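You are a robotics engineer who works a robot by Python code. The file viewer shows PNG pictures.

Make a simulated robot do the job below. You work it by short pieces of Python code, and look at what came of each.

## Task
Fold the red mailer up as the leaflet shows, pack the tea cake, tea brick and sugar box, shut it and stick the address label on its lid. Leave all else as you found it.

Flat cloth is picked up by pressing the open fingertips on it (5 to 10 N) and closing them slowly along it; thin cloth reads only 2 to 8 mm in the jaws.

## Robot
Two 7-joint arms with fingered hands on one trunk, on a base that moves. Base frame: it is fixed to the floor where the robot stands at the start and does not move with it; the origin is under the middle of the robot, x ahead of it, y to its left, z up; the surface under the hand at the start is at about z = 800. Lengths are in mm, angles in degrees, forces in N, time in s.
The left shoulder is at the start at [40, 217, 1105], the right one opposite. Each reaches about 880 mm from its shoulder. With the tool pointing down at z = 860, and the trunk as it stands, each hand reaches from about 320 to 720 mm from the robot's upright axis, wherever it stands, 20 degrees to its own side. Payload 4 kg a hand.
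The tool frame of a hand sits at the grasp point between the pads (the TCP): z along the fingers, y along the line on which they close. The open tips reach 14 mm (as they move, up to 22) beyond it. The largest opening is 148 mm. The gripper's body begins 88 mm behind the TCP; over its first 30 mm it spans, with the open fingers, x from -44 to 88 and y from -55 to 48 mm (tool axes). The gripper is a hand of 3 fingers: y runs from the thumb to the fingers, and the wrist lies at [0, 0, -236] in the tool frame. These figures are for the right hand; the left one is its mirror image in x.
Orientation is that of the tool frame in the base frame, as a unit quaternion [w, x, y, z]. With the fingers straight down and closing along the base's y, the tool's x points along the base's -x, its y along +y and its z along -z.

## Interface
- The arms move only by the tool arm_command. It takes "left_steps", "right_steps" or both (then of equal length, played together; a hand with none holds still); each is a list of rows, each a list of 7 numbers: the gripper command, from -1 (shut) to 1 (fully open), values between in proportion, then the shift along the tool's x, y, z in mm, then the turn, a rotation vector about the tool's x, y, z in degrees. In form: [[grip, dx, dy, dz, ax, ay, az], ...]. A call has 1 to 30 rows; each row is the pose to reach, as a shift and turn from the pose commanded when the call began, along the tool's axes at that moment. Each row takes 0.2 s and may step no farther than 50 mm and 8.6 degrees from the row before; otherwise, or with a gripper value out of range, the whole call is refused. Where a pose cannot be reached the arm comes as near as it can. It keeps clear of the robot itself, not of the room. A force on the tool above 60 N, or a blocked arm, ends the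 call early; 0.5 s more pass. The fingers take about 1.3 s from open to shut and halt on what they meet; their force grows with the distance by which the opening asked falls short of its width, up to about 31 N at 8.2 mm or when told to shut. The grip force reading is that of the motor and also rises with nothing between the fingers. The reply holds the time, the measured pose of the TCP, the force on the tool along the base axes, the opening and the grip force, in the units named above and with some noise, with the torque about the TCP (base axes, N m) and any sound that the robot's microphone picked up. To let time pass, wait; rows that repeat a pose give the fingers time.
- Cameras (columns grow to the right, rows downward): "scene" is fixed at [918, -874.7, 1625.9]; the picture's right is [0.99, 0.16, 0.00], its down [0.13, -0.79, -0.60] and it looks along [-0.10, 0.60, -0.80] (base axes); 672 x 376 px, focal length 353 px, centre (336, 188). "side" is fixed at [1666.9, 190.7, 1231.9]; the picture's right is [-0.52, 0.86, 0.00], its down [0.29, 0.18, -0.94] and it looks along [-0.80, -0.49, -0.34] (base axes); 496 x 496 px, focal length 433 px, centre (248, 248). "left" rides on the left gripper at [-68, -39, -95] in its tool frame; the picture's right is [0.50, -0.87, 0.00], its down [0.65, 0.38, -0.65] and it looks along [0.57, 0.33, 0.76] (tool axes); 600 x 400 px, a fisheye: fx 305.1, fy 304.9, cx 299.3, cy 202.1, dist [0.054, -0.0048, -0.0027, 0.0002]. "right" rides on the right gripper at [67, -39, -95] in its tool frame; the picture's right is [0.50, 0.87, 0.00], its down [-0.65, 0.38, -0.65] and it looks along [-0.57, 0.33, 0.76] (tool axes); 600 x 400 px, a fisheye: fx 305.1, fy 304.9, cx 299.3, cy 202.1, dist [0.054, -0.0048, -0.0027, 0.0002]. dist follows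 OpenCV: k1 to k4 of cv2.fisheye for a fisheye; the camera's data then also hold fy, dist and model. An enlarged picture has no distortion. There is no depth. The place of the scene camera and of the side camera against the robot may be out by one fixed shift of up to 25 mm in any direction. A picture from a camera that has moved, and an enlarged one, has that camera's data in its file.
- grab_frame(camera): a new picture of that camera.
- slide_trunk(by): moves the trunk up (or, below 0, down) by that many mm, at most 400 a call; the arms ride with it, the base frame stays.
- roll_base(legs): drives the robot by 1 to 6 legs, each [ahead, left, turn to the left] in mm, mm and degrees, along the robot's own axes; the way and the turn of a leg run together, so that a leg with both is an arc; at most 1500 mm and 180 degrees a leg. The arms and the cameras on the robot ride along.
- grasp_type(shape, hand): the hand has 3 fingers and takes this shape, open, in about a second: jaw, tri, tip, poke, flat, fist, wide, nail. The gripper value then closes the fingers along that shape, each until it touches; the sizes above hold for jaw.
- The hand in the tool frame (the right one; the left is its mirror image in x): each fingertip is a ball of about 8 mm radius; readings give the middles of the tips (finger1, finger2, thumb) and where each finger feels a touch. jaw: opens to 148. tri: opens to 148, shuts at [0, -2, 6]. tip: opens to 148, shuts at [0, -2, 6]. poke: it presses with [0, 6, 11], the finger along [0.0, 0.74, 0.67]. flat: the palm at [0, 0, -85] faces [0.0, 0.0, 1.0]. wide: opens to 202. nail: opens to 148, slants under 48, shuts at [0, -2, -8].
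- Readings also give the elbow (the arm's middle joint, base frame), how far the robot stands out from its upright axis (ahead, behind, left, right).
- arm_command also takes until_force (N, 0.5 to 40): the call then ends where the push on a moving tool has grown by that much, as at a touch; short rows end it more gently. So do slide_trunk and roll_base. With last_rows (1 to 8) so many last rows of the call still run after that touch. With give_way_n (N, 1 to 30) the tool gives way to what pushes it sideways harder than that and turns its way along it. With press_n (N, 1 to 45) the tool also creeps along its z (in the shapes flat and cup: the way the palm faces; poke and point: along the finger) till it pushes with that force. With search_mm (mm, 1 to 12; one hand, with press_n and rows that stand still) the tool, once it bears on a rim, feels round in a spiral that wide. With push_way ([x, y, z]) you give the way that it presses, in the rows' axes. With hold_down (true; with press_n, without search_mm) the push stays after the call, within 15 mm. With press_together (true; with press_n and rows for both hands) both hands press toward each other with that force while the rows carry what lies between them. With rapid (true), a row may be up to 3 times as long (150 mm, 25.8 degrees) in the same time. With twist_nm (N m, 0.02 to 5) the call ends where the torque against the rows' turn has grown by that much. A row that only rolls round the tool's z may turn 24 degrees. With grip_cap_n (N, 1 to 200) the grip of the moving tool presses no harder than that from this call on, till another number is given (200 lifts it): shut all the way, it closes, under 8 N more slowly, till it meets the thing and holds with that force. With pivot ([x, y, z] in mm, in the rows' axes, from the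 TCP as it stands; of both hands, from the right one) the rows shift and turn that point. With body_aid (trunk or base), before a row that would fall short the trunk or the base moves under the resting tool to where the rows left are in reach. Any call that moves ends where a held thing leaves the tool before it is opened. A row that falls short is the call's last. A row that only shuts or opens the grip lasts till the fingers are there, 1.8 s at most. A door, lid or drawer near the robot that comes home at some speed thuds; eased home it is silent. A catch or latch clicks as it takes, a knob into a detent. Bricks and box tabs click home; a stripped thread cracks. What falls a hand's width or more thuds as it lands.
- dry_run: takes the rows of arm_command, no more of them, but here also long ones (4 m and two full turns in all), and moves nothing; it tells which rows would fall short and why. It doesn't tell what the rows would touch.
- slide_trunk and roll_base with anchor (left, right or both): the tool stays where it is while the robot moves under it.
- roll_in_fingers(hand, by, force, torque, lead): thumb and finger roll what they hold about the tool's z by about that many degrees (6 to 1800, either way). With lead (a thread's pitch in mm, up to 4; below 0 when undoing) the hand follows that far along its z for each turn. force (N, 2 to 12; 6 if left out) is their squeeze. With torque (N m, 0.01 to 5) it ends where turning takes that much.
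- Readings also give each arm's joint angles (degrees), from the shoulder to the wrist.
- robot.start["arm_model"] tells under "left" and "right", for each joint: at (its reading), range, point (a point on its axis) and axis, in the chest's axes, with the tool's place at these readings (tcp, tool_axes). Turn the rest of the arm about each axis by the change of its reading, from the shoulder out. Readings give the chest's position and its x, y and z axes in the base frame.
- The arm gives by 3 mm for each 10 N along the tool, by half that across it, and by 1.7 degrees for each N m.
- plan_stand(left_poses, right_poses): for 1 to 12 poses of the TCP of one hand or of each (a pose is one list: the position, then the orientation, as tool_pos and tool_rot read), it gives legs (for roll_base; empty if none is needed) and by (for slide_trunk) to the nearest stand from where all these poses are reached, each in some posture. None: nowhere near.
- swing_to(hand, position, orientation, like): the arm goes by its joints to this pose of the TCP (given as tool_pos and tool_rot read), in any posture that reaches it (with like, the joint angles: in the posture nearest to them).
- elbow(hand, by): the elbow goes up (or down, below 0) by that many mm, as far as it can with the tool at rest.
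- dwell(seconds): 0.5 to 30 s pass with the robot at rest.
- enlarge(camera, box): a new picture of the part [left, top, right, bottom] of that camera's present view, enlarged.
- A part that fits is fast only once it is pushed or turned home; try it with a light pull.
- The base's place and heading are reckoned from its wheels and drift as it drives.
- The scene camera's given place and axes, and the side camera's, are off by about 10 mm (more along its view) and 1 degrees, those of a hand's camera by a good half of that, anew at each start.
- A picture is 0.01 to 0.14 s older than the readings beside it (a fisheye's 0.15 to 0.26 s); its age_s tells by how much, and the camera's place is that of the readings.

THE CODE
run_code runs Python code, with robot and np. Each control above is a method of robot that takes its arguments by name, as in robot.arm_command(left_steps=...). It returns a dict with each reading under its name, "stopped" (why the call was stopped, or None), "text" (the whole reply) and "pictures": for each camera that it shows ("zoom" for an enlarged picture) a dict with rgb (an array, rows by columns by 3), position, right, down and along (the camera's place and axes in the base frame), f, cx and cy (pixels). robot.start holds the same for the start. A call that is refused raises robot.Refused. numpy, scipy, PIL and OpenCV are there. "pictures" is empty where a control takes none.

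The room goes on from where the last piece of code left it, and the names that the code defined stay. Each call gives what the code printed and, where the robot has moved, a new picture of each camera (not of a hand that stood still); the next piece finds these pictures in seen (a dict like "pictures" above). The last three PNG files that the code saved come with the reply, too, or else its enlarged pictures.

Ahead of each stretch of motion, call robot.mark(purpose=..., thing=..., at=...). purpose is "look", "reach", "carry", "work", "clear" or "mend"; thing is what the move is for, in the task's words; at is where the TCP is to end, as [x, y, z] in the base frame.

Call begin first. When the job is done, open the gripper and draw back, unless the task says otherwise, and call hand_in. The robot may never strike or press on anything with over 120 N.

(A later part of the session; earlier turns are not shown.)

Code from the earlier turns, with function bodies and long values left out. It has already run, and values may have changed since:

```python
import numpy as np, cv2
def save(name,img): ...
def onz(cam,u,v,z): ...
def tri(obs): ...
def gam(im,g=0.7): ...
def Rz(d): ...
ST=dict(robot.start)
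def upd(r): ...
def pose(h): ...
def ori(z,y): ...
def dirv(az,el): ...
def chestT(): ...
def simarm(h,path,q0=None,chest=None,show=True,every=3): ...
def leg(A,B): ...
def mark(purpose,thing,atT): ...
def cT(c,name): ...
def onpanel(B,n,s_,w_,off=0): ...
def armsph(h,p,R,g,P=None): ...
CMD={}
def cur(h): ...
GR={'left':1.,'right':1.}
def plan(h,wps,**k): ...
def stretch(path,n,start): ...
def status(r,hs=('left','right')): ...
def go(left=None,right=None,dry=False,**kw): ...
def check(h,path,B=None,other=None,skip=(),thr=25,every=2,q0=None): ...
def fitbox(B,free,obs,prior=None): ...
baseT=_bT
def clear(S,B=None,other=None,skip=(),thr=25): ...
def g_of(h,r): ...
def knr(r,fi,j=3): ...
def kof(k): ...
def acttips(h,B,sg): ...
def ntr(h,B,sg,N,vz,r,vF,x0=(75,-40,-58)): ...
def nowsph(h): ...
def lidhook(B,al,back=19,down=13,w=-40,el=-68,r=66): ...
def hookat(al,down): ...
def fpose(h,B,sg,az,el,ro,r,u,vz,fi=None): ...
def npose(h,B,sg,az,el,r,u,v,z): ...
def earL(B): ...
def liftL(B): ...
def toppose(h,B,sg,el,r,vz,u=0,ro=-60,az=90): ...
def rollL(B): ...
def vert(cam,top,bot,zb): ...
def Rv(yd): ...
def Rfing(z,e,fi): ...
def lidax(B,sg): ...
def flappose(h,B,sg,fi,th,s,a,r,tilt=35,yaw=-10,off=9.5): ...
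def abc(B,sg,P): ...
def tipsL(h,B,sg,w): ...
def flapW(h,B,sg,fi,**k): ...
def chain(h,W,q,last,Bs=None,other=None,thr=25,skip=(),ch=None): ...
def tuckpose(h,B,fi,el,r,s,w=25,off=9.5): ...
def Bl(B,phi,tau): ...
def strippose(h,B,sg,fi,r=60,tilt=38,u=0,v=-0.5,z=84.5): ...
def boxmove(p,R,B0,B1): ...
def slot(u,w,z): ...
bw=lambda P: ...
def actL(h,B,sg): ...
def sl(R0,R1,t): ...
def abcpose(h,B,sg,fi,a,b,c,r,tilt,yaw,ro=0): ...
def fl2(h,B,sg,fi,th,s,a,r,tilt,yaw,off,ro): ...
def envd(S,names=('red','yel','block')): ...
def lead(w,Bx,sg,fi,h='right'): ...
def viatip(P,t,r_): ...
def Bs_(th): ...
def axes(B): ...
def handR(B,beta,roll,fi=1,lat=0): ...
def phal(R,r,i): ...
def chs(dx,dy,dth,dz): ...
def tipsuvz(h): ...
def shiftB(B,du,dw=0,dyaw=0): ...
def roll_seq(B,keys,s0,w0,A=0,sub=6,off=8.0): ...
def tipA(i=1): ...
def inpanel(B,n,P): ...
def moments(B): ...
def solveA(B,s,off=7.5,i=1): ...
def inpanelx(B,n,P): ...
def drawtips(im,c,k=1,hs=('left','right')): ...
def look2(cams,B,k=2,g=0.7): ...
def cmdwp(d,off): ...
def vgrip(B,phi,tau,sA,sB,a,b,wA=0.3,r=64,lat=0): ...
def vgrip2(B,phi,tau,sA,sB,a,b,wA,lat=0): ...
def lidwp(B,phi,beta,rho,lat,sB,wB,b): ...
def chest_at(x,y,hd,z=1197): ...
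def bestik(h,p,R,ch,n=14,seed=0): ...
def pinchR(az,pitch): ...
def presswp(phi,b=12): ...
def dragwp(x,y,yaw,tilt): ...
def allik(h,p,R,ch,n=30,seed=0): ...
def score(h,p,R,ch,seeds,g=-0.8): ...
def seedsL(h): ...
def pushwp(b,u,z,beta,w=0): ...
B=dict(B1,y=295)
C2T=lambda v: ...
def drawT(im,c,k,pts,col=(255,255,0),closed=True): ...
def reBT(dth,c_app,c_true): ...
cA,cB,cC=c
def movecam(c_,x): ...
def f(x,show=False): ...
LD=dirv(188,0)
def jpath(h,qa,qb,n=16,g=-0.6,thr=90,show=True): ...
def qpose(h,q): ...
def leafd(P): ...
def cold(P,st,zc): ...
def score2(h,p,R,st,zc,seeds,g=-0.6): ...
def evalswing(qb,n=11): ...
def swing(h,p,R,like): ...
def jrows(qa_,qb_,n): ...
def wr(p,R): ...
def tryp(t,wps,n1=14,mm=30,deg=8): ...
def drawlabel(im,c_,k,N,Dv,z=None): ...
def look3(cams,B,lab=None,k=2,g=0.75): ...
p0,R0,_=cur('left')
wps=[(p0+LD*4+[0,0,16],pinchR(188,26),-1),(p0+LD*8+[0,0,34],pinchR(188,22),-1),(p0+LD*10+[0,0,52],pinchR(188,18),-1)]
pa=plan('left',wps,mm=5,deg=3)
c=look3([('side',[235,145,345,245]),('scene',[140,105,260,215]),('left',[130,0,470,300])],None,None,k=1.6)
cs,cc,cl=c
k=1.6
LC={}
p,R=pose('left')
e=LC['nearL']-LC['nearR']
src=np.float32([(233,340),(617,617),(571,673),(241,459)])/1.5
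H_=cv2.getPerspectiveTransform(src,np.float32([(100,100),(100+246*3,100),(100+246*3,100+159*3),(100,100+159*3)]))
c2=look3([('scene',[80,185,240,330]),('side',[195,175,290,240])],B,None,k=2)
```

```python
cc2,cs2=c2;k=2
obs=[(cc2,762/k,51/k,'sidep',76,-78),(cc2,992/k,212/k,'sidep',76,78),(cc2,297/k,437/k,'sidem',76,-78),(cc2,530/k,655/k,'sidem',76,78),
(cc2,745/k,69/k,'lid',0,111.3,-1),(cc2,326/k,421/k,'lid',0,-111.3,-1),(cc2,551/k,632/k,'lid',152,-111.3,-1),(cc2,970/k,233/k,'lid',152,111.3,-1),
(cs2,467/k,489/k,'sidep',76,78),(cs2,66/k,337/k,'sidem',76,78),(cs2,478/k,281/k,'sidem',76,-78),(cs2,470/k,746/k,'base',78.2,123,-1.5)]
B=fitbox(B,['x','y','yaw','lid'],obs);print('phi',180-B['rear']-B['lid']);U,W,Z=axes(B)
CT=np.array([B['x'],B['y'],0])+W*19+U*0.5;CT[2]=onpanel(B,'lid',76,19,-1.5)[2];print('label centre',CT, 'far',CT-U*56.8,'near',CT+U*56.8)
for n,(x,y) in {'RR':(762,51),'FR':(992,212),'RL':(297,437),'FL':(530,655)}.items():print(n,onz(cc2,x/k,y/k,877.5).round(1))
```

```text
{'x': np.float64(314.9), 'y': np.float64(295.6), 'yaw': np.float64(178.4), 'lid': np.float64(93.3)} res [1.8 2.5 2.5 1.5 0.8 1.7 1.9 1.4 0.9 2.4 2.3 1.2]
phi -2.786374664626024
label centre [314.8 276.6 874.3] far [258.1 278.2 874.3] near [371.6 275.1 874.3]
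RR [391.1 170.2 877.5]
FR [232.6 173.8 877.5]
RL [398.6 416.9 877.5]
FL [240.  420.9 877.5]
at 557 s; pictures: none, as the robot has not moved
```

```python
B=Bl(B,-1.7,89);U,W,Z=axes(B);AZ=B['yaw']
CT=np.array([315.2,276.5,0]);lidz=lambda P:onpanel(B,'lid',78.2-(np.array([P[0]-B['x'],P[1]-B['y'],0])@U),0,-1.5)[2]
def lp(d,w=0,h=0):
    """point d mm from the label's far edge toward the rear, w across, h above the lid"""
    P=CT+U*(d-56.8)+W*w;P[2]=lidz(P)+h;return P
print(lp(0),lp(113.6))
def pinwp(d,h,pitch,r,w=0,yawoff=0):
    R=ori(dirv(AZ+yawoff,-pitch),dirv(AZ+yawoff+180,0));m=(knr(r,0)+knr(r,1))/2
    return (lp(d,w,h+11)-R@m,R,g_of('right',r))
for st in[(905,125,169),(915,140,170),(890,110,166)]:
    print(st);ch=chest_at(*st,z=chestT()[0][2])
    pL,RL=pose('left');pR,RR=pose('right');b=baseT();Dm=Rz(st[2]-b[2]);mv=lambda p:Dm@(p-[b[0],b[1],0])+[st[0],st[1],0]
    LW=[(lp(94,0,75),pinchR(AZ,18),-1),(lp(94,0,48),pinchR(AZ,18),-1),(lp(96,0,39),pinchR(AZ,28),-1),(lp(135,0,45),pinchR(AZ,28),g_of('left',14))]
    q=np.array(ST['left_joint angles']);last=(mv(pL),Dm@RL,-1);print(last[0].round());SLs=[]
    for w in LW:
        q,last=chain('left',[w],q,last,B,None,16,('leaflet','shelves'),ch);SLs.append(armsph('left',*w,simarm('left',[w],q0=q,chest=ch,show=False)[0][2]))
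    q=np.array(ST['right_joint angles']);last=(mv(pR),Dm@RR,GR['right']);print(last[0].round())
    q,last=chain('right',[pinwp(14,60,76,29),pinwp(14,0,76,29)],q,last,None,SLs[2],60,('leaflet','shelves'),ch)
```

```text
[258.4 278.1 874. ] [372.  274.9 877.4]
(905, 125, 169)
[297. 130. 956.]
  [352. 275. 952.] [  61.    2.  -91.   99.   40. -136.  -97.] elb [ 515.   -3. 1023.] e0 
  [352. 275. 925.] [  60.    1.  -94.   96.   37. -132.  -96.] elb [ 519.   -4. 1018.] e0 rear/f1:11 lid/f1:11
  [354. 275. 916.] [  61.    2.  -89.   97.   46. -131. -100.] elb [ 515.   -6. 1023.] e0 rear/f1:11 lid/f1:11
  [393. 274. 923.] [  55.    0.  -85.  104.   49. -144.  -96.] elb [536.  -0. 994.] e0 
[ 309.  295. 1143.]
  [260. 278. 955.] [  92.    7.  -99.   57. -118.   87.   17.] elb [ 551.  426. 1211.] e0 wall/elbow:17 other:cam/body:56
  [260. 278. 895.] [  86.    6. -100.   55. -120.   82.   19.] elb [ 551.  421. 1172.] e0 wall/elbow:22 other:f2/body:46
(915, 140, 170)
[307. 134. 956.]
  [352. 275. 952.] [  62.    3.  -92.  100.   39. -133.  -98.] elb [ 522.   -5. 1031.] e0 
  [352. 275. 925.] [  61.    3.  -95.   97.   36. -129.  -97.] elb [ 525.   -4. 1024.] e0 rear/f1:11 lid/f1:11
  [354. 275. 916.] [  62.    4.  -90.   98.   46. -127. -101.] elb [ 521.   -7. 1030.] e0 rear/f1:11 lid/f1:11
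  [393. 274. 923.] [  57.    2.  -86.  104.   49. -141.  -97.] elb [ 539.   -2. 1003.] e0 
[ 316.  300. 1143.]
  [260. 278. 955.] [  92.    5.  -99.   54. -118.   87.   16.] elb [ 554.  423. 1209.] e0 wall/elbow:20 other:cam/body:56
  [260. 278. 895.] [  86.    4.  -99.   51. -120.   82.   18.] elb [ 554.  417. 1171.] e0 wall/elbow:26 other:f2/body:46
(890, 110, 166)
[283. 146. 956.]
  [352. 275. 952.] [  58.    2.  -88.  101.   41. -142.  -95.] elb [ 503.    0. 1007.] e0 
  [352. 275. 925.] [  57.    2.  -91.   98.   38. -138.  -94.] elb [ 506.   -1. 1003.] e0 rear/f1:11 lid/f1:11
  [354. 275. 916.] [  57.    2.  -86.   99.   47. -137.  -97.] elb [ 504.   -3. 1006.] e0 rear/f1:11 lid/f1:11
  [393. 274. 923.] [  51.   -0.  -81.  105.   49. -150.  -94.] elb [530.   5. 974.] e0 
[ 304.  311. 1143.]
  [260. 278. 955.] [  92.    7.  -99.   60. -118.   87.   17.] elb [ 552.  426. 1211.] e0 wall/elbow:17 other:cam/body:56
  [260. 278. 895.] [  86.    6. -100.   57. -121.   82.   19.] elb [ 551.  421. 1173.] e0 wall/elbow:22 other:f2/body:46
at 557 s; pictures: none, as the robot has not moved
```

```python
LW=[(lp(94,0,74),pinchR(AZ,18),-1)]
paL=plan('left',LW,mm=18,deg=4)
pR,RR,gR=cur('right');RPin=pinwp(14,0,76,29)[1]
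paR=plan('right',[(pR+[-45,5,-5],RPin,g_of('right',29))],mm=18);paR=stretch(paR,len(paL),cur('right'))
oL=simarm('left',paL,show=False);oR=simarm('right',paR,show=False)
for a,x,b_,y in list(zip(paL,oL,paR,oR))[::2]:
    S2=armsph('right',*b_,y[2]);print(a[0].round(),x[0].round(),y[0].round(),'e%.0f'%max(x[1],y[1]),clear(armsph('left',*a,x[2]),B,S2,('leaflet','shelves'),70))
go(left=paL,right=paR,dry=True);print()
```

```text
[378. 109. 958.] [  63.   19.  -88.  108.   41. -133.  -97.] [ 113.   12. -100.   68. -112.  103.    3.] e0 disp/f1:53
[373. 144. 956.] [  64.   15.  -90.  103.   40. -129.  -98.] [ 112.   11. -100.   65. -112.  103.    3.] e0 disp/f1:50 sidep/f1:53 stripp/f1:53 rear/f1:54 earRp/f1:56 innerp/f1:57 lid/f1:57 dustp/f1:58
[367. 180. 955.] [  66.   10.  -92.   98.   39. -125. -100.] [ 112.   10. -100.   60. -112.  103.    3.] e0 lid/f1:45 rear/f1:45 stripp/f1:45 dustp/f1:45 sidep/f1:46 innerp/f1:46 earRp/f1:48 disp/f1:56
[362. 215. 953.] [  68.    6.  -94.   91.   37. -120. -101.] [ 111.    9. -100.   56. -111.  103.    3.] e0 rear/f1:42 lid/f1:42 dustp/f1:53 stripp/f1:54 innerp/f1:55 sidep/f1:59 earRp/f1:59 other:tip2/cam:68
[356. 251. 952.] [  70.    1.  -96.   85.   36. -114. -103.] [ 110.    7. -100.   52. -111.  103.    2.] e0 lid/f1:39 rear/f1:39 other:tip2/cam:67
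[352. 275. 951.] [  71.   -2.  -97.   80.   35. -109. -105.] [ 110.    6. -100.   49. -111.  104.    2.] e0 rear/f1:37 lid/f1:37 other:tip1/cam:69
every row is in reach
left fingertips at the last pose, as now bent (base frame): [[446.0, -520.0, 951.0], [441.0, -523.0, 941.0], [441.0, -529.0, 952.0]]
right fingertips at the last pose, as now bent (base frame): [[433.0, -529.0, 1130.0], [447.0, -498.0, 1130.0], [466.0, -526.0, 1137.0]]
at 557 s; pictures: scene, side
```

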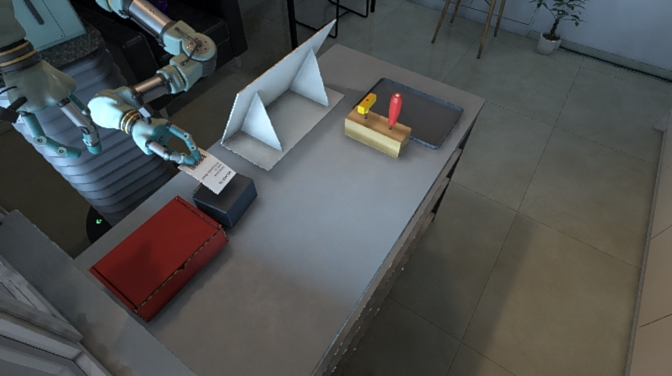

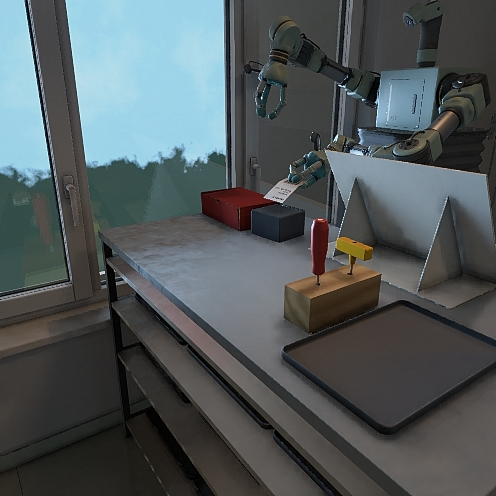

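```python
mark('carry','address label',LW[-1][0])
r=go(left=paL,right=paR)
if not r['stopped']:
    lg=leg(tuple(baseT()),(905,122,169));print(lg)
    r=upd(robot.roll_base(legs=[lg],anchor='left'));CMD.clear();status(r);print(baseT())
c=look3([('side',[195,135,310,235]),('scene',[70,150,240,320]),('left',None)],B,None,k=1.7)
```

```text
t=560.1 stopped: None [] {'left_touch': [None, [3.3, -0.3, 5.5], None]}
  left p [351.7 274.9 951.9] z [-95.   3. -31.] F [-0.4  0.2 -0.1] M [0.02, -0.0, -0.01] w 0.1 gf 12.8 q [  71.   -1.  -96.   82.   36. -111. -105.] elb [ 585.   -8. 1076.]
  right p [ 345.4  268.5 1138. ] z [-24.   0. -97.] F [-0.9  0.4  0.3] M [-0.01, -0.03, 0.02] w 40.6 gf 0.1 q [ 110.    7.  -99.   51. -110.  104.    3.] elb [ 653.  397. 1323.]
[86.1, -2.5, -1.07]
t=562.8 stopped: None [] {'left_touch': [None, [3.1, 1.1, 5.8], None]}
  left p [351.1 274.7 951.9] z [-95.   2. -30.] F [-0.2 -0.1  0.3] M [-0.01, 0.03, -0.04] w 0.1 gf 12.5 q [  60.    2.  -90.  100.   39. -137.  -97.] elb [ 519.   -8. 1020.]
  right p [ 264.6  297.5 1137.9] z [-24.   1. -97.] F [ 1.  -0.2  0.1] M [-0.03, -0.01, 0.0] w 40.6 gf 0.1 q [ 110.    7.  -99.   51. -110.  104.    3.] elb [ 573.  419. 1324.]
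[ 908.5  118.6 -191. ]
at 563 s; pictures: scene, right, left, side, o0.png, o1.png, o2.png
```

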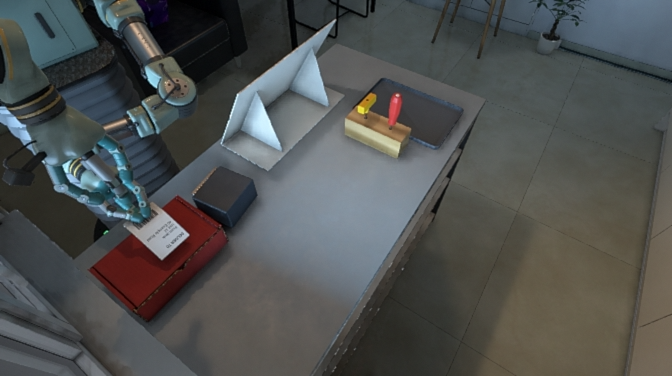

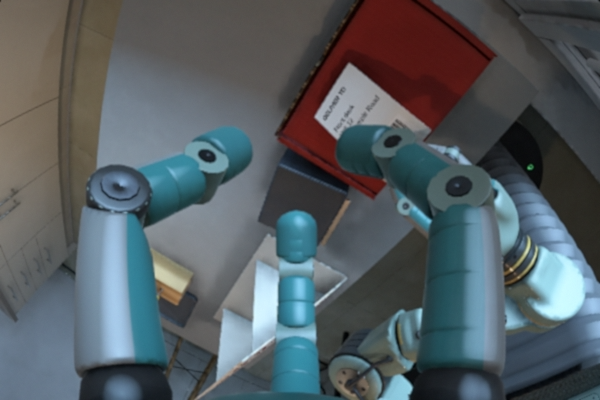

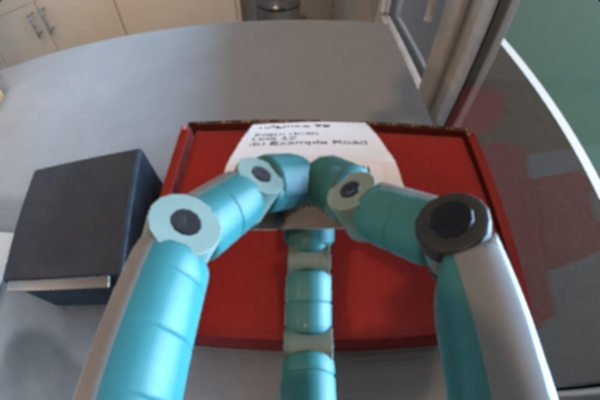

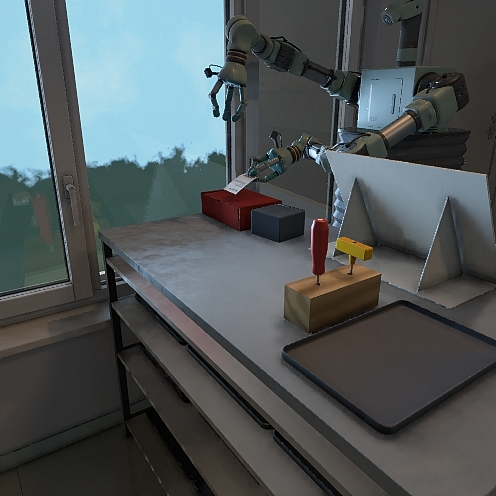

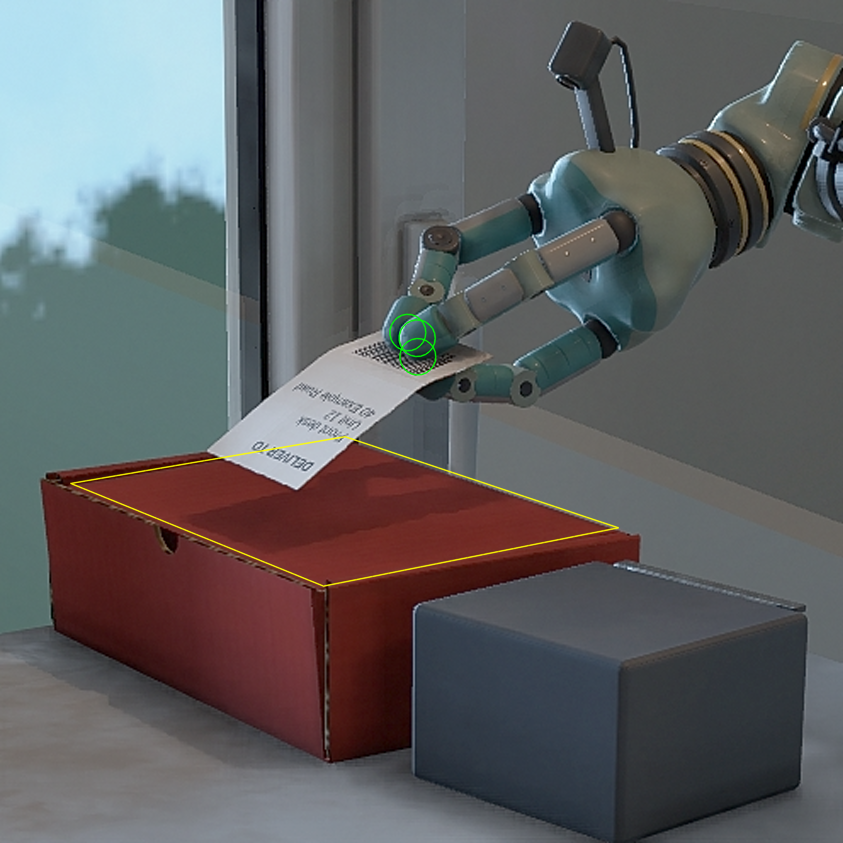

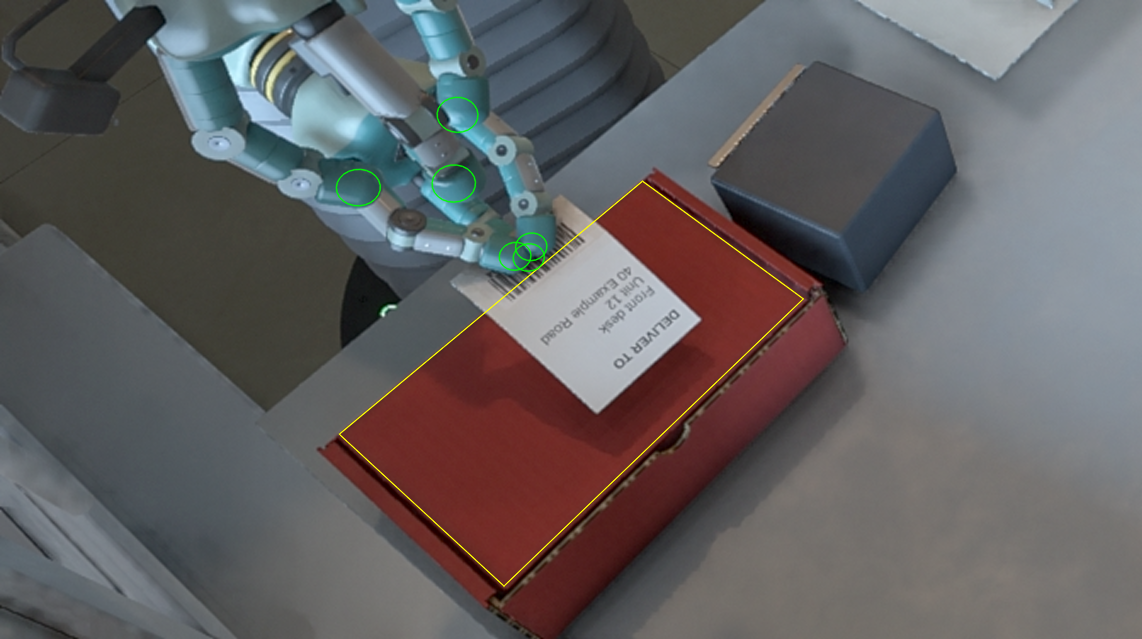

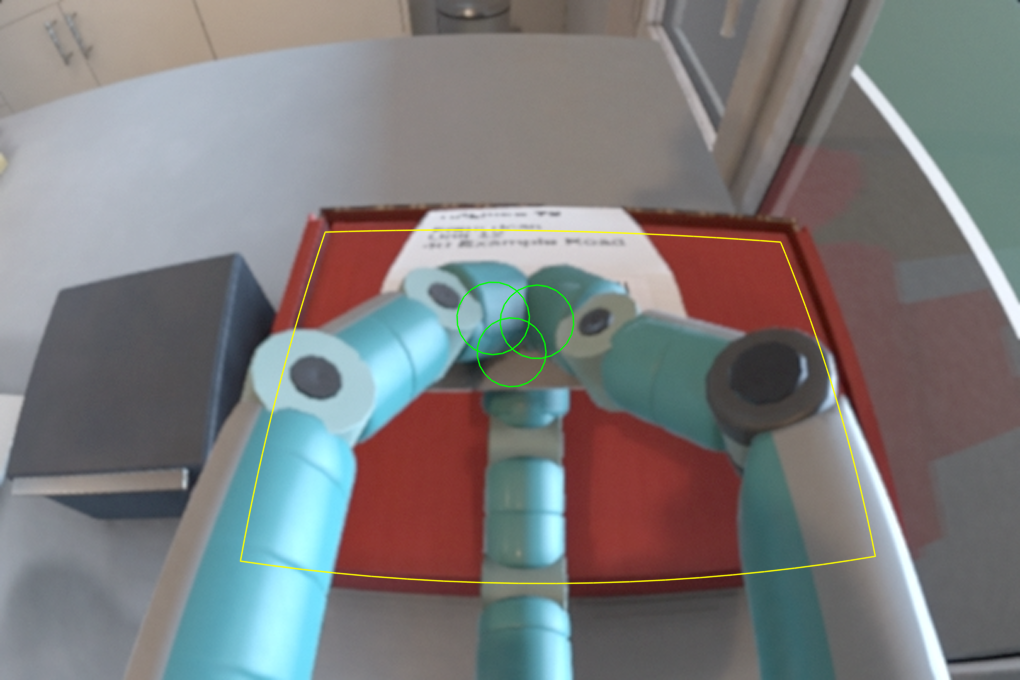

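```python
cs,cc,cl=c;k=1.7
def lab(P): 
    d=P-CT;return np.array([d@U+56.8,d@W,P[2]-lidz(P)]).round(1)
LC={}
for n,a,b_ in(('farL',(208,451),(597,413)),('farR',(297,490),(701,320)),('nearR',(492,357),(560,196))):
    LC[n],res=tri([(cs,a[0]/k,a[1]/k),(cc,b_[0]/k,b_[1]/k)]);print(n,lab(LC[n]),res.round(1))
print('nearL',lab(onz(cc,452/k,283/k,LC['nearR'][2]+1)),'tcp',lab(pose('left')[0]))
```

```text
farL [  3.4 -36.2  29.4] [0.1 0.1]
farR [ 3.5 39.4 26.7] [0.3 0.3]
nearR [104.9  38.6  70.4] [0.8 0.8]
nearL [105.3 -35.4  71.4] tcp [92.8  0.8 75.1]
at 563 s; pictures: none, as the robot has not moved
```

```python
import inspect
cs=look3([('side',[195,135,310,235]),('scene',[70,150,240,320]),('left',None)],B,k=2)
print(lab(pose('left')[0]),lab(pose('right')[0]))
```

```text
[92.8  0.8 75.1] [  5.7 -19.6 263.7]
at 563 s; pictures: o0.png, o1.png, o2.png
```

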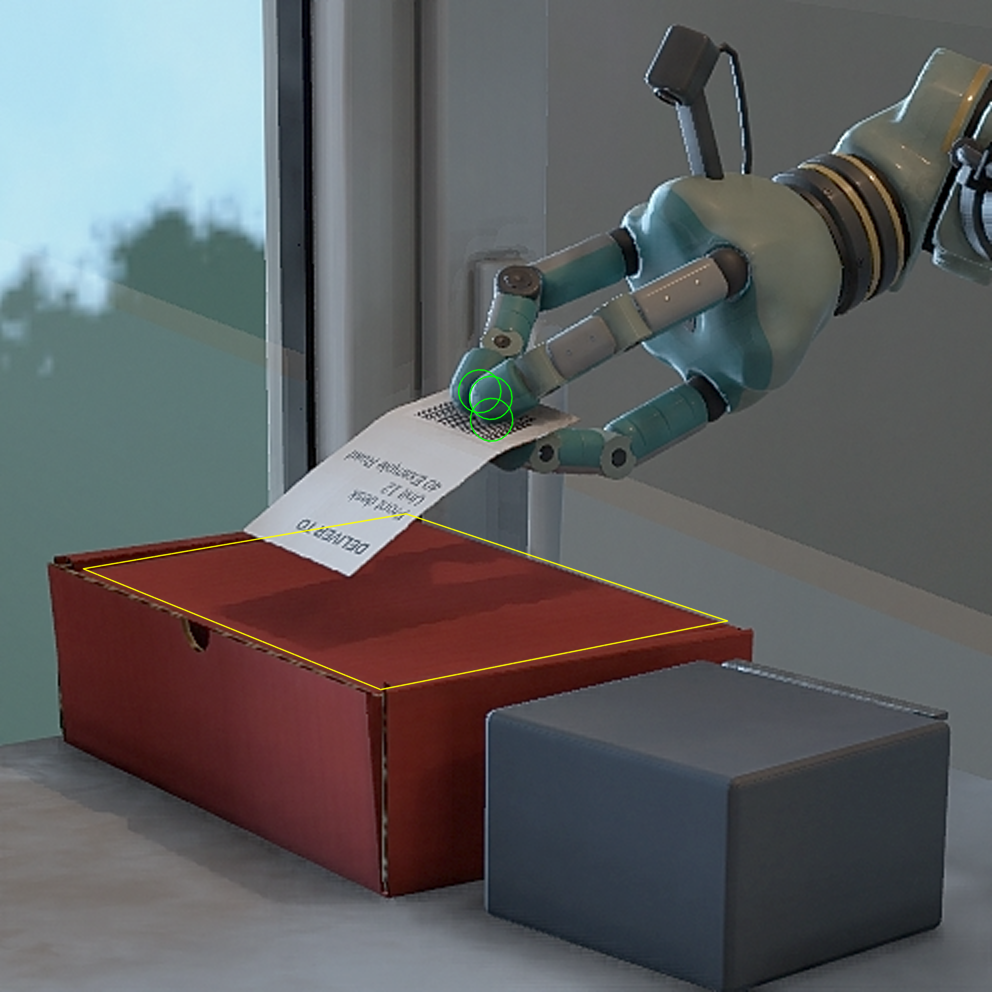

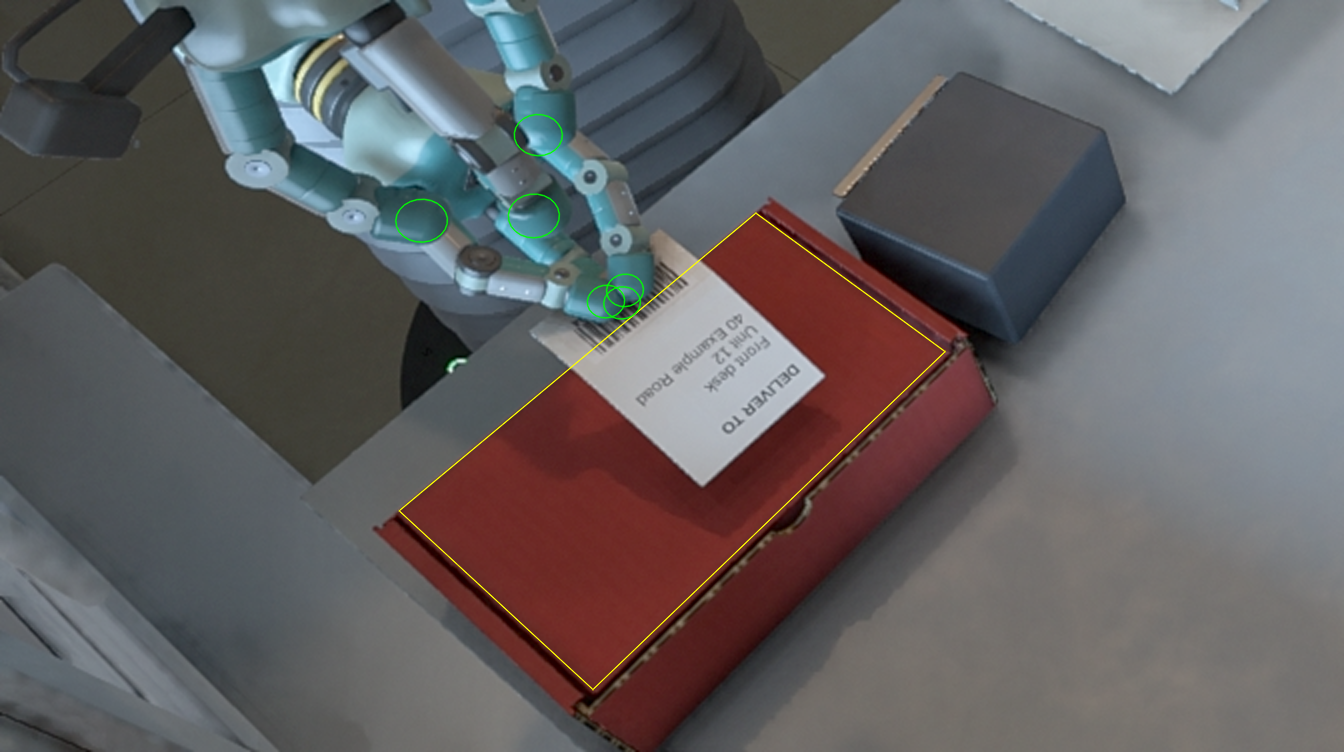

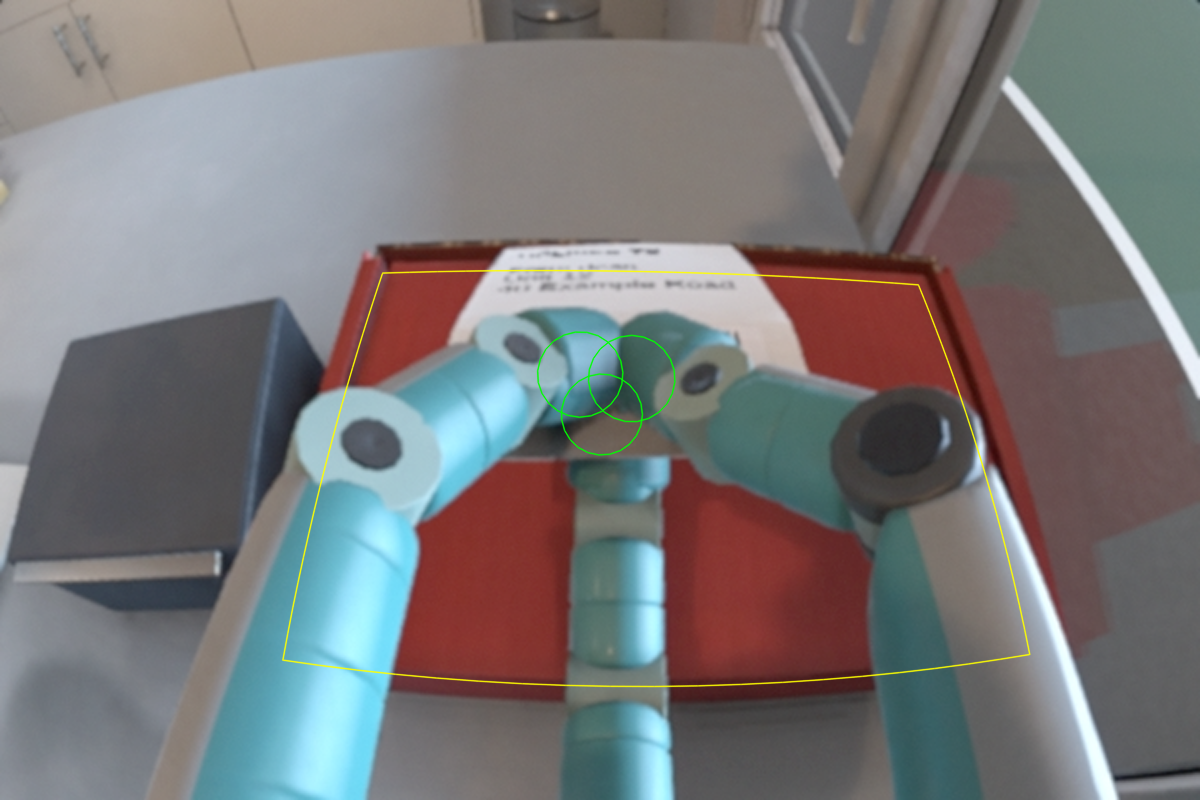

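```python
WL=[(lp(89.5,-0.8,56),pinchR(AZ,18),-1),(lp(89.8,-0.8,47),pinchR(AZ,18.5),-1),(lp(95,-0.8,39),pinchR(AZ,28),-1)]
pl=plan('left',WL,mm=6,deg=2.5)
print(len(pl))
ol=check('left',pl,B,None,skip=('leaflet','shelves'),thr=25,every=2)
SL=armsph('left',*pl[-1],ol[-1][2])
pr=plan('right',[pinwp(14,70,76,29)],mm=22,deg=6)
print(len(pr))
orr=check('right',pr,B,SL,skip=('leaflet','shelves'),thr=70,every=2)
go(left=pl,right=pr,dry=True)
```

```text
10
0 [350. 275. 949.] [  61.    2.  -91.   98.   39. -135.  -97.] elb [ 516.   -4. 1023.]  
2 [348. 276. 937.] [  61.    1.  -93.   97.   38. -132.  -97.] elb [ 516.   -3. 1023.]  lid/f1:23 rear/f1:23
4 [348. 276. 925.] [  61.    1.  -94.   96.   37. -131.  -96.] elb [ 518.   -3. 1020.]  lid/f1:11 rear/f1:11
6 [349. 276. 919.] [  61.    2.  -92.   96.   40. -130.  -98.] elb [ 517.   -4. 1021.]  lid/f1:9 rear/f1:9
8 [353. 276. 916.] [  61.    2.  -89.   97.   45. -130. -100.] elb [ 516.   -5. 1023.]  lid/f1:10 rear/f1:10
9 [353. 276. 916.] [  61.    2.  -89.   97.   46. -130. -100.] elb [ 516.   -5. 1023.]  lid/f1:11 rear/f1:11
9
0 [ 264.  296. 1125.] [ 109.    7.  -99.   51. -111.  102.    4.] elb [ 568.  419. 1314.]  wall/elbow:24
2 [ 263.  291. 1082.] [ 105.    8.  -99.   55. -112.   98.    8.] elb [ 562.  427. 1289.]  wall/elbow:16
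4 [ 262.  286. 1038.] [ 101.    8.  -99.   57. -114.   94.   12.] elb [ 558.  430. 1264.]  wall/elbow:13
6 [261. 281. 995.] [  96.    8.  -99.   58. -116.   90.   15.] elb [ 554.  429. 1237.]  wall/elbow:14 other:cam/body:65
8 [260. 278. 965.] [  93.    7. -100.   57. -117.   87.   16.] elb [ 552.  426. 1218.]  wall/elbow:17 other:cam/body:56
every row is in reach
left fingertips at the last pose, as now bent (base frame): [[445.0, -520.0, 915.0], [438.0, -522.0, 906.0], [440.0, -529.0, 916.0]]
right fingertips at the last pose, as now bent (base frame): [[501.0, -580.0, 956.0], [521.0, -534.0, 955.0], [549.0, -575.0, 966.0]]
at 563 s; pictures: scene, side
```

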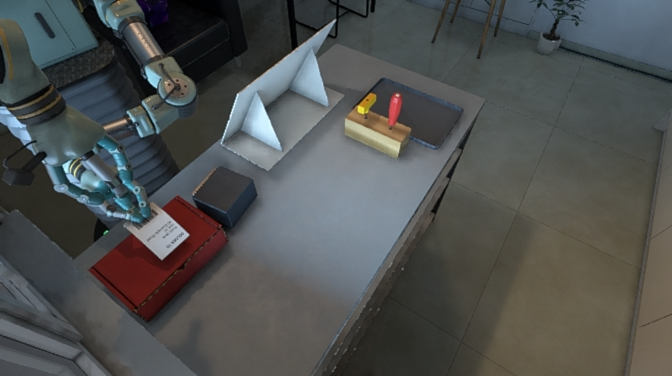

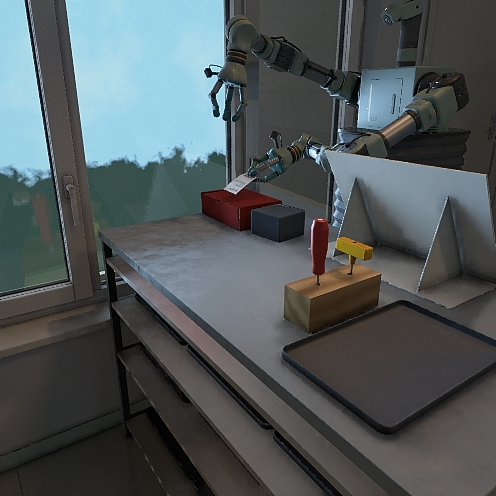

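```python
mark('carry','address label',lp(95,-0.8,39))
r=go(left=pl,right=pr)
print(lab(pose('left')[0]),lab(pose('right')[0]))
cs=look3([('side',[195,135,310,235]),('scene',[70,150,240,320]),('right',None)],B,k=2)
```

```text
t=565.2 stopped: None [] {'left_touch': [None, [3.8, 1.1, 6.4], None]}
  left p [355.  277.4 915.3] z [-88.   2. -47.] F [-0.4 -0.3 -0.5] M [-0.0, 0.01, 0.03] w 0.1 gf 12.8 q [  60.    2.  -88.   98.   46. -132. -100.] elb [ 519.   -8. 1017.]
  right p [259.2 278.3 965. ] z [-24.   1. -97.] F [-0.1  1.   0.7] M [-0.01, -0.01, 0.02] w 40.6 gf 0.1 q [  94.    8. -100.   60. -117.   87.   18.] elb [ 555.  430. 1224.]
[96.5 -2.  38.4] [ 0.8 -0.2 91. ]
at 565 s; pictures: scene, right, left, side, o0.png, o1.png, o2.png
```

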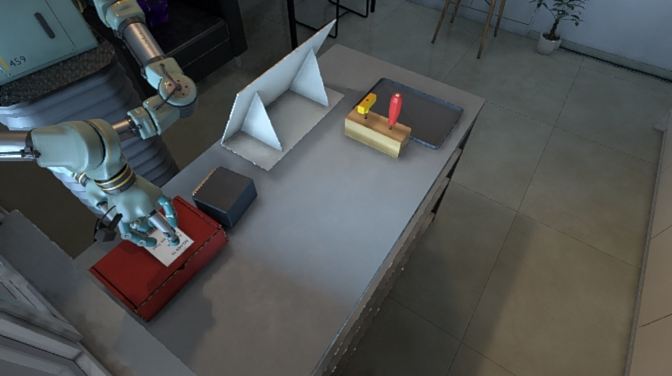

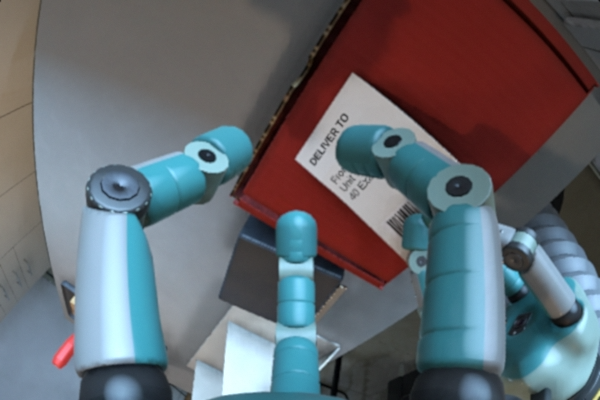

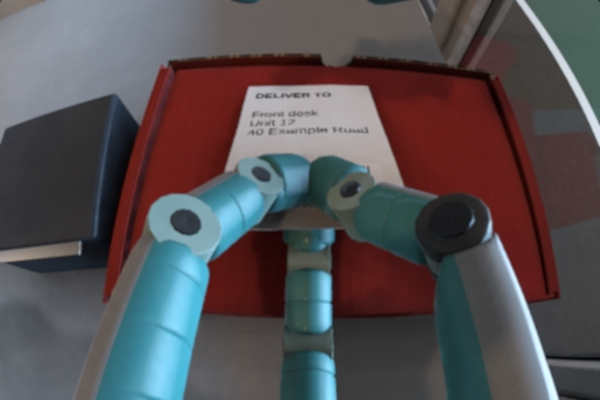

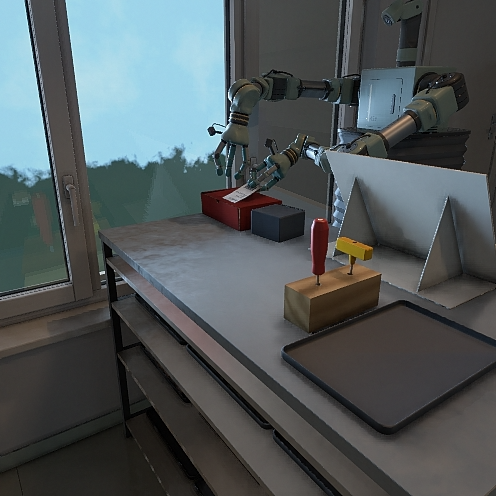

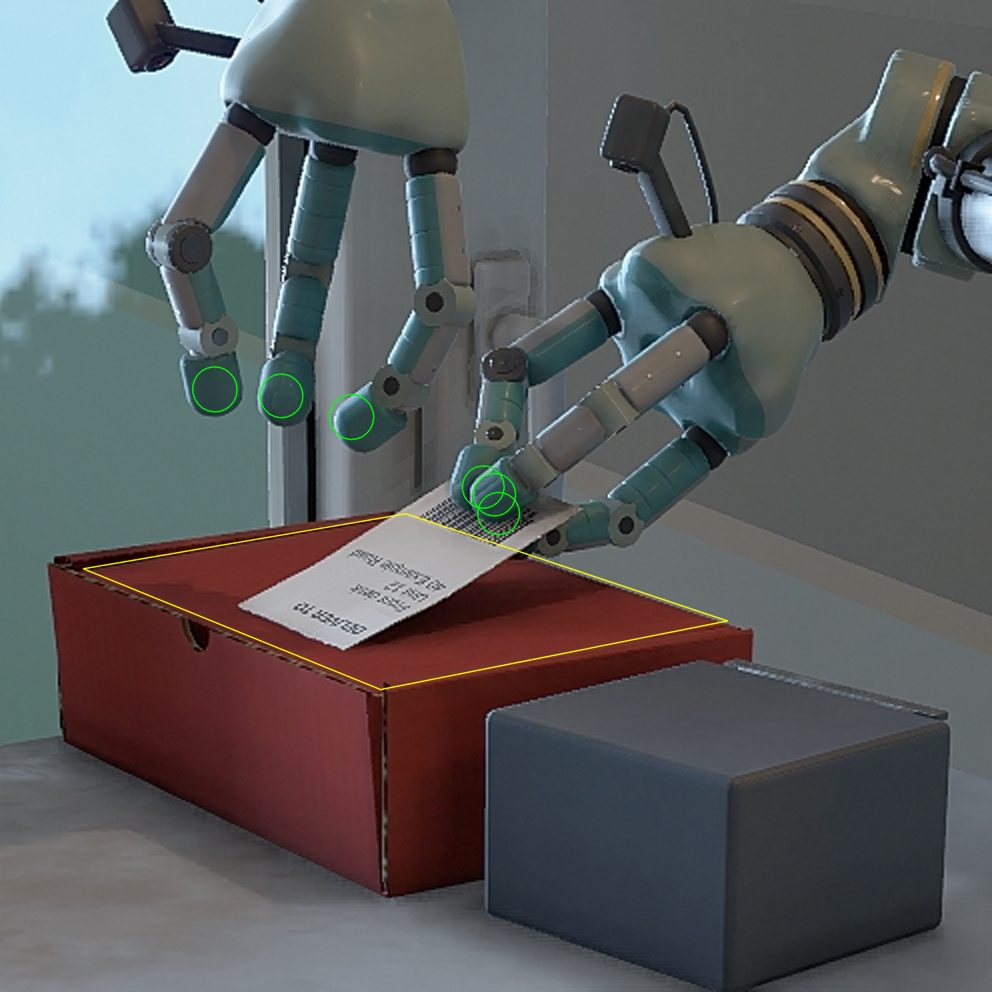

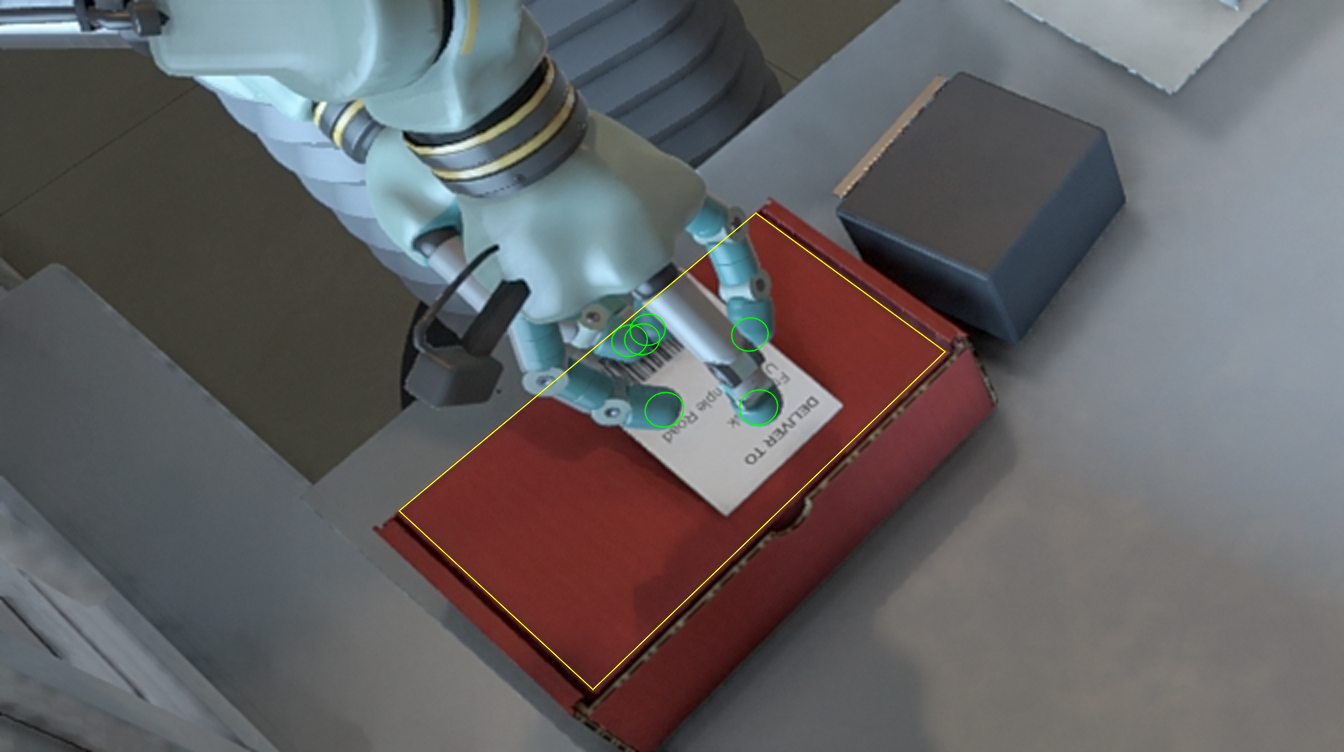

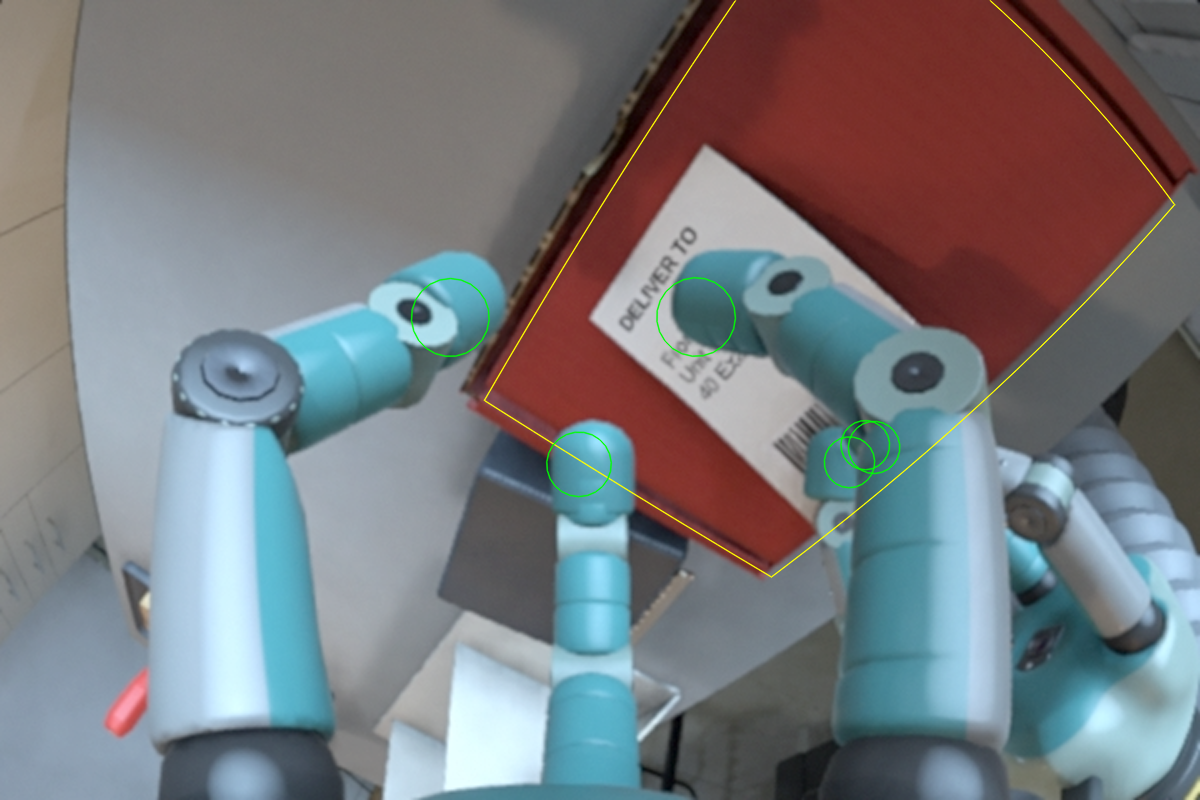

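```python
sd,sc,rc=cs
for nm,a,b,c in (('farL',(237,606),(727,515),(705,145)),('farR',(343,650),(843,405),(590,318))):
    P,res=tri([(sd,a[0]/2,a[1]/2),(sc,b[0]/2,b[1]/2)]);print(nm,lab(P),res.round(1))
    P2,res=tri([(sd,a[0]/2,a[1]/2),(sc,b[0]/2,b[1]/2),(rc,c[0]/2,c[1]/2)]);print('   3 cams',lab(P2),res.round(1))
    print('   right cam on lid',lab(onz(rc,c[0]/2,c[1]/2,874.5)), 'scene on lid',lab(onz(sc,b[0]/2,b[1]/2,874.5)))
lc=cT(seen['left'],'left')
for nm,c in (('farR',(248,86)),('farL',(368,85))):
    print(nm,'left cam',lab(onz(lc,c[0],c[1],874.5)))
print('notch L cam',lab(onz(lc,337,62,879)),'notch scene',lab(onz(sc,797/2,512/2,879)))
print([lab(pose('right')[0]+pose('right')[1]@np.array(t)) for t in ST['right_fingertips']])
```

```text
farL [  0.3 -37.2   0.7] [0.4 0.4]
   3 cams [  0.7 -39.1   0. ] [0.3 2.1 2.3]
   right cam on lid [  0.1 -41.5   0.5] scene on lid [  0.9 -37.1   0.5]
farR [ 1.2 38.4 -0.4] [0.5 0.5]
   3 cams [ 1.8 36.4 -1.8] [0.6 2.4 2.6]
   right cam on lid [ 1.  32.3  0.5] scene on lid [ 1.2 38.4  0.4]
farR left cam [ 0.  32.8  0.5]
farL left cam [ -2.5 -43.9   0.6]
notch L cam [-18.1 -24.2   5.5] notch scene [-29.3 -16.2   5.9]
[array([ 13.5, -25.5,  81.1]), array([13.5, 24.2, 81.1]), array([-28.8,  -0.8,  92.7])]
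at 565 s; pictures: none, as the robot has not moved
```

```python
W0=-3
pr=plan('right',[pinwp(16,9,76,29,W0)],mm=16,deg=6)
pl=plan('left',[(lp(93,-0.8,37.5),pinchR(AZ,28),-1)],mm=1,deg=3)
mark('work','address label',pinwp(16,0,76,29,W0)[0])
r=go(right=pr,left=pl)
pr=plan('right',[pinwp(16,-8,76,29,W0)],mm=2.5,deg=6,ease=False)
r=go(right=pr,until_force=3)
print([lab(pose('right')[0]+pose('right')[1]@np.array(t)) for t in ST['right_fingertips']])
print(lab(pose('left')[0]), ST['left_wrist_force'])
cs=look3([('side',[195,135,310,235]),('scene',[70,150,240,320]),('left',None)],None,k=2)
```

```text
t=566.7 stopped: None [] {'left_touch': [None, [3.1, 0.9, 5.1], None]}
  left p [352.7 276.9 914.8] z [-88.   2. -47.] F [-0.2 -0.5  0.2] M [0.0, 0.0, 0.0] w 0.1 gf 12.7 q [  60.    2.  -88.   98.   45. -132. -100.] elb [ 519.   -6. 1017.]
  right p [261.3 281.3 903.9] z [-24.   1. -97.] F [ 0.6  1.1 -0.1] M [0.02, 0.05, -0.01] w 40.6 gf 0.0 q [  88.    8. -101.   58. -119.   82.   20.] elb [ 554.  429. 1186.]
t=568.4 stopped: stopped in row 6 (right hand): the force on the tool changed by as much as was asked; the commanded pose now lies on the row's line, as far along as the tool got [] {'left_touch': [None, [3.2, 1.0, 6.3], None]}
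  right p [260.3 280.7 894.8] z [-24.   1. -97.] F [ 0.4 -0.2  0.5] M [0.0, 0.02, -0.02] w 41.6 gf 0.0 q [  87.    7. -101.   58. -119.   81.   21.] elb [ 554.  425. 1182.]
[array([ 14.3, -27.3,  10.7]), array([13.6, 22. , 11.3]), array([-27.8,  -3.2,  22.4])]
[94.2 -1.5 37.9] [-0.4, -0.3, 0.0]
at 568 s; pictures: scene, right, side, o0.png, o1.png, o2.png
```

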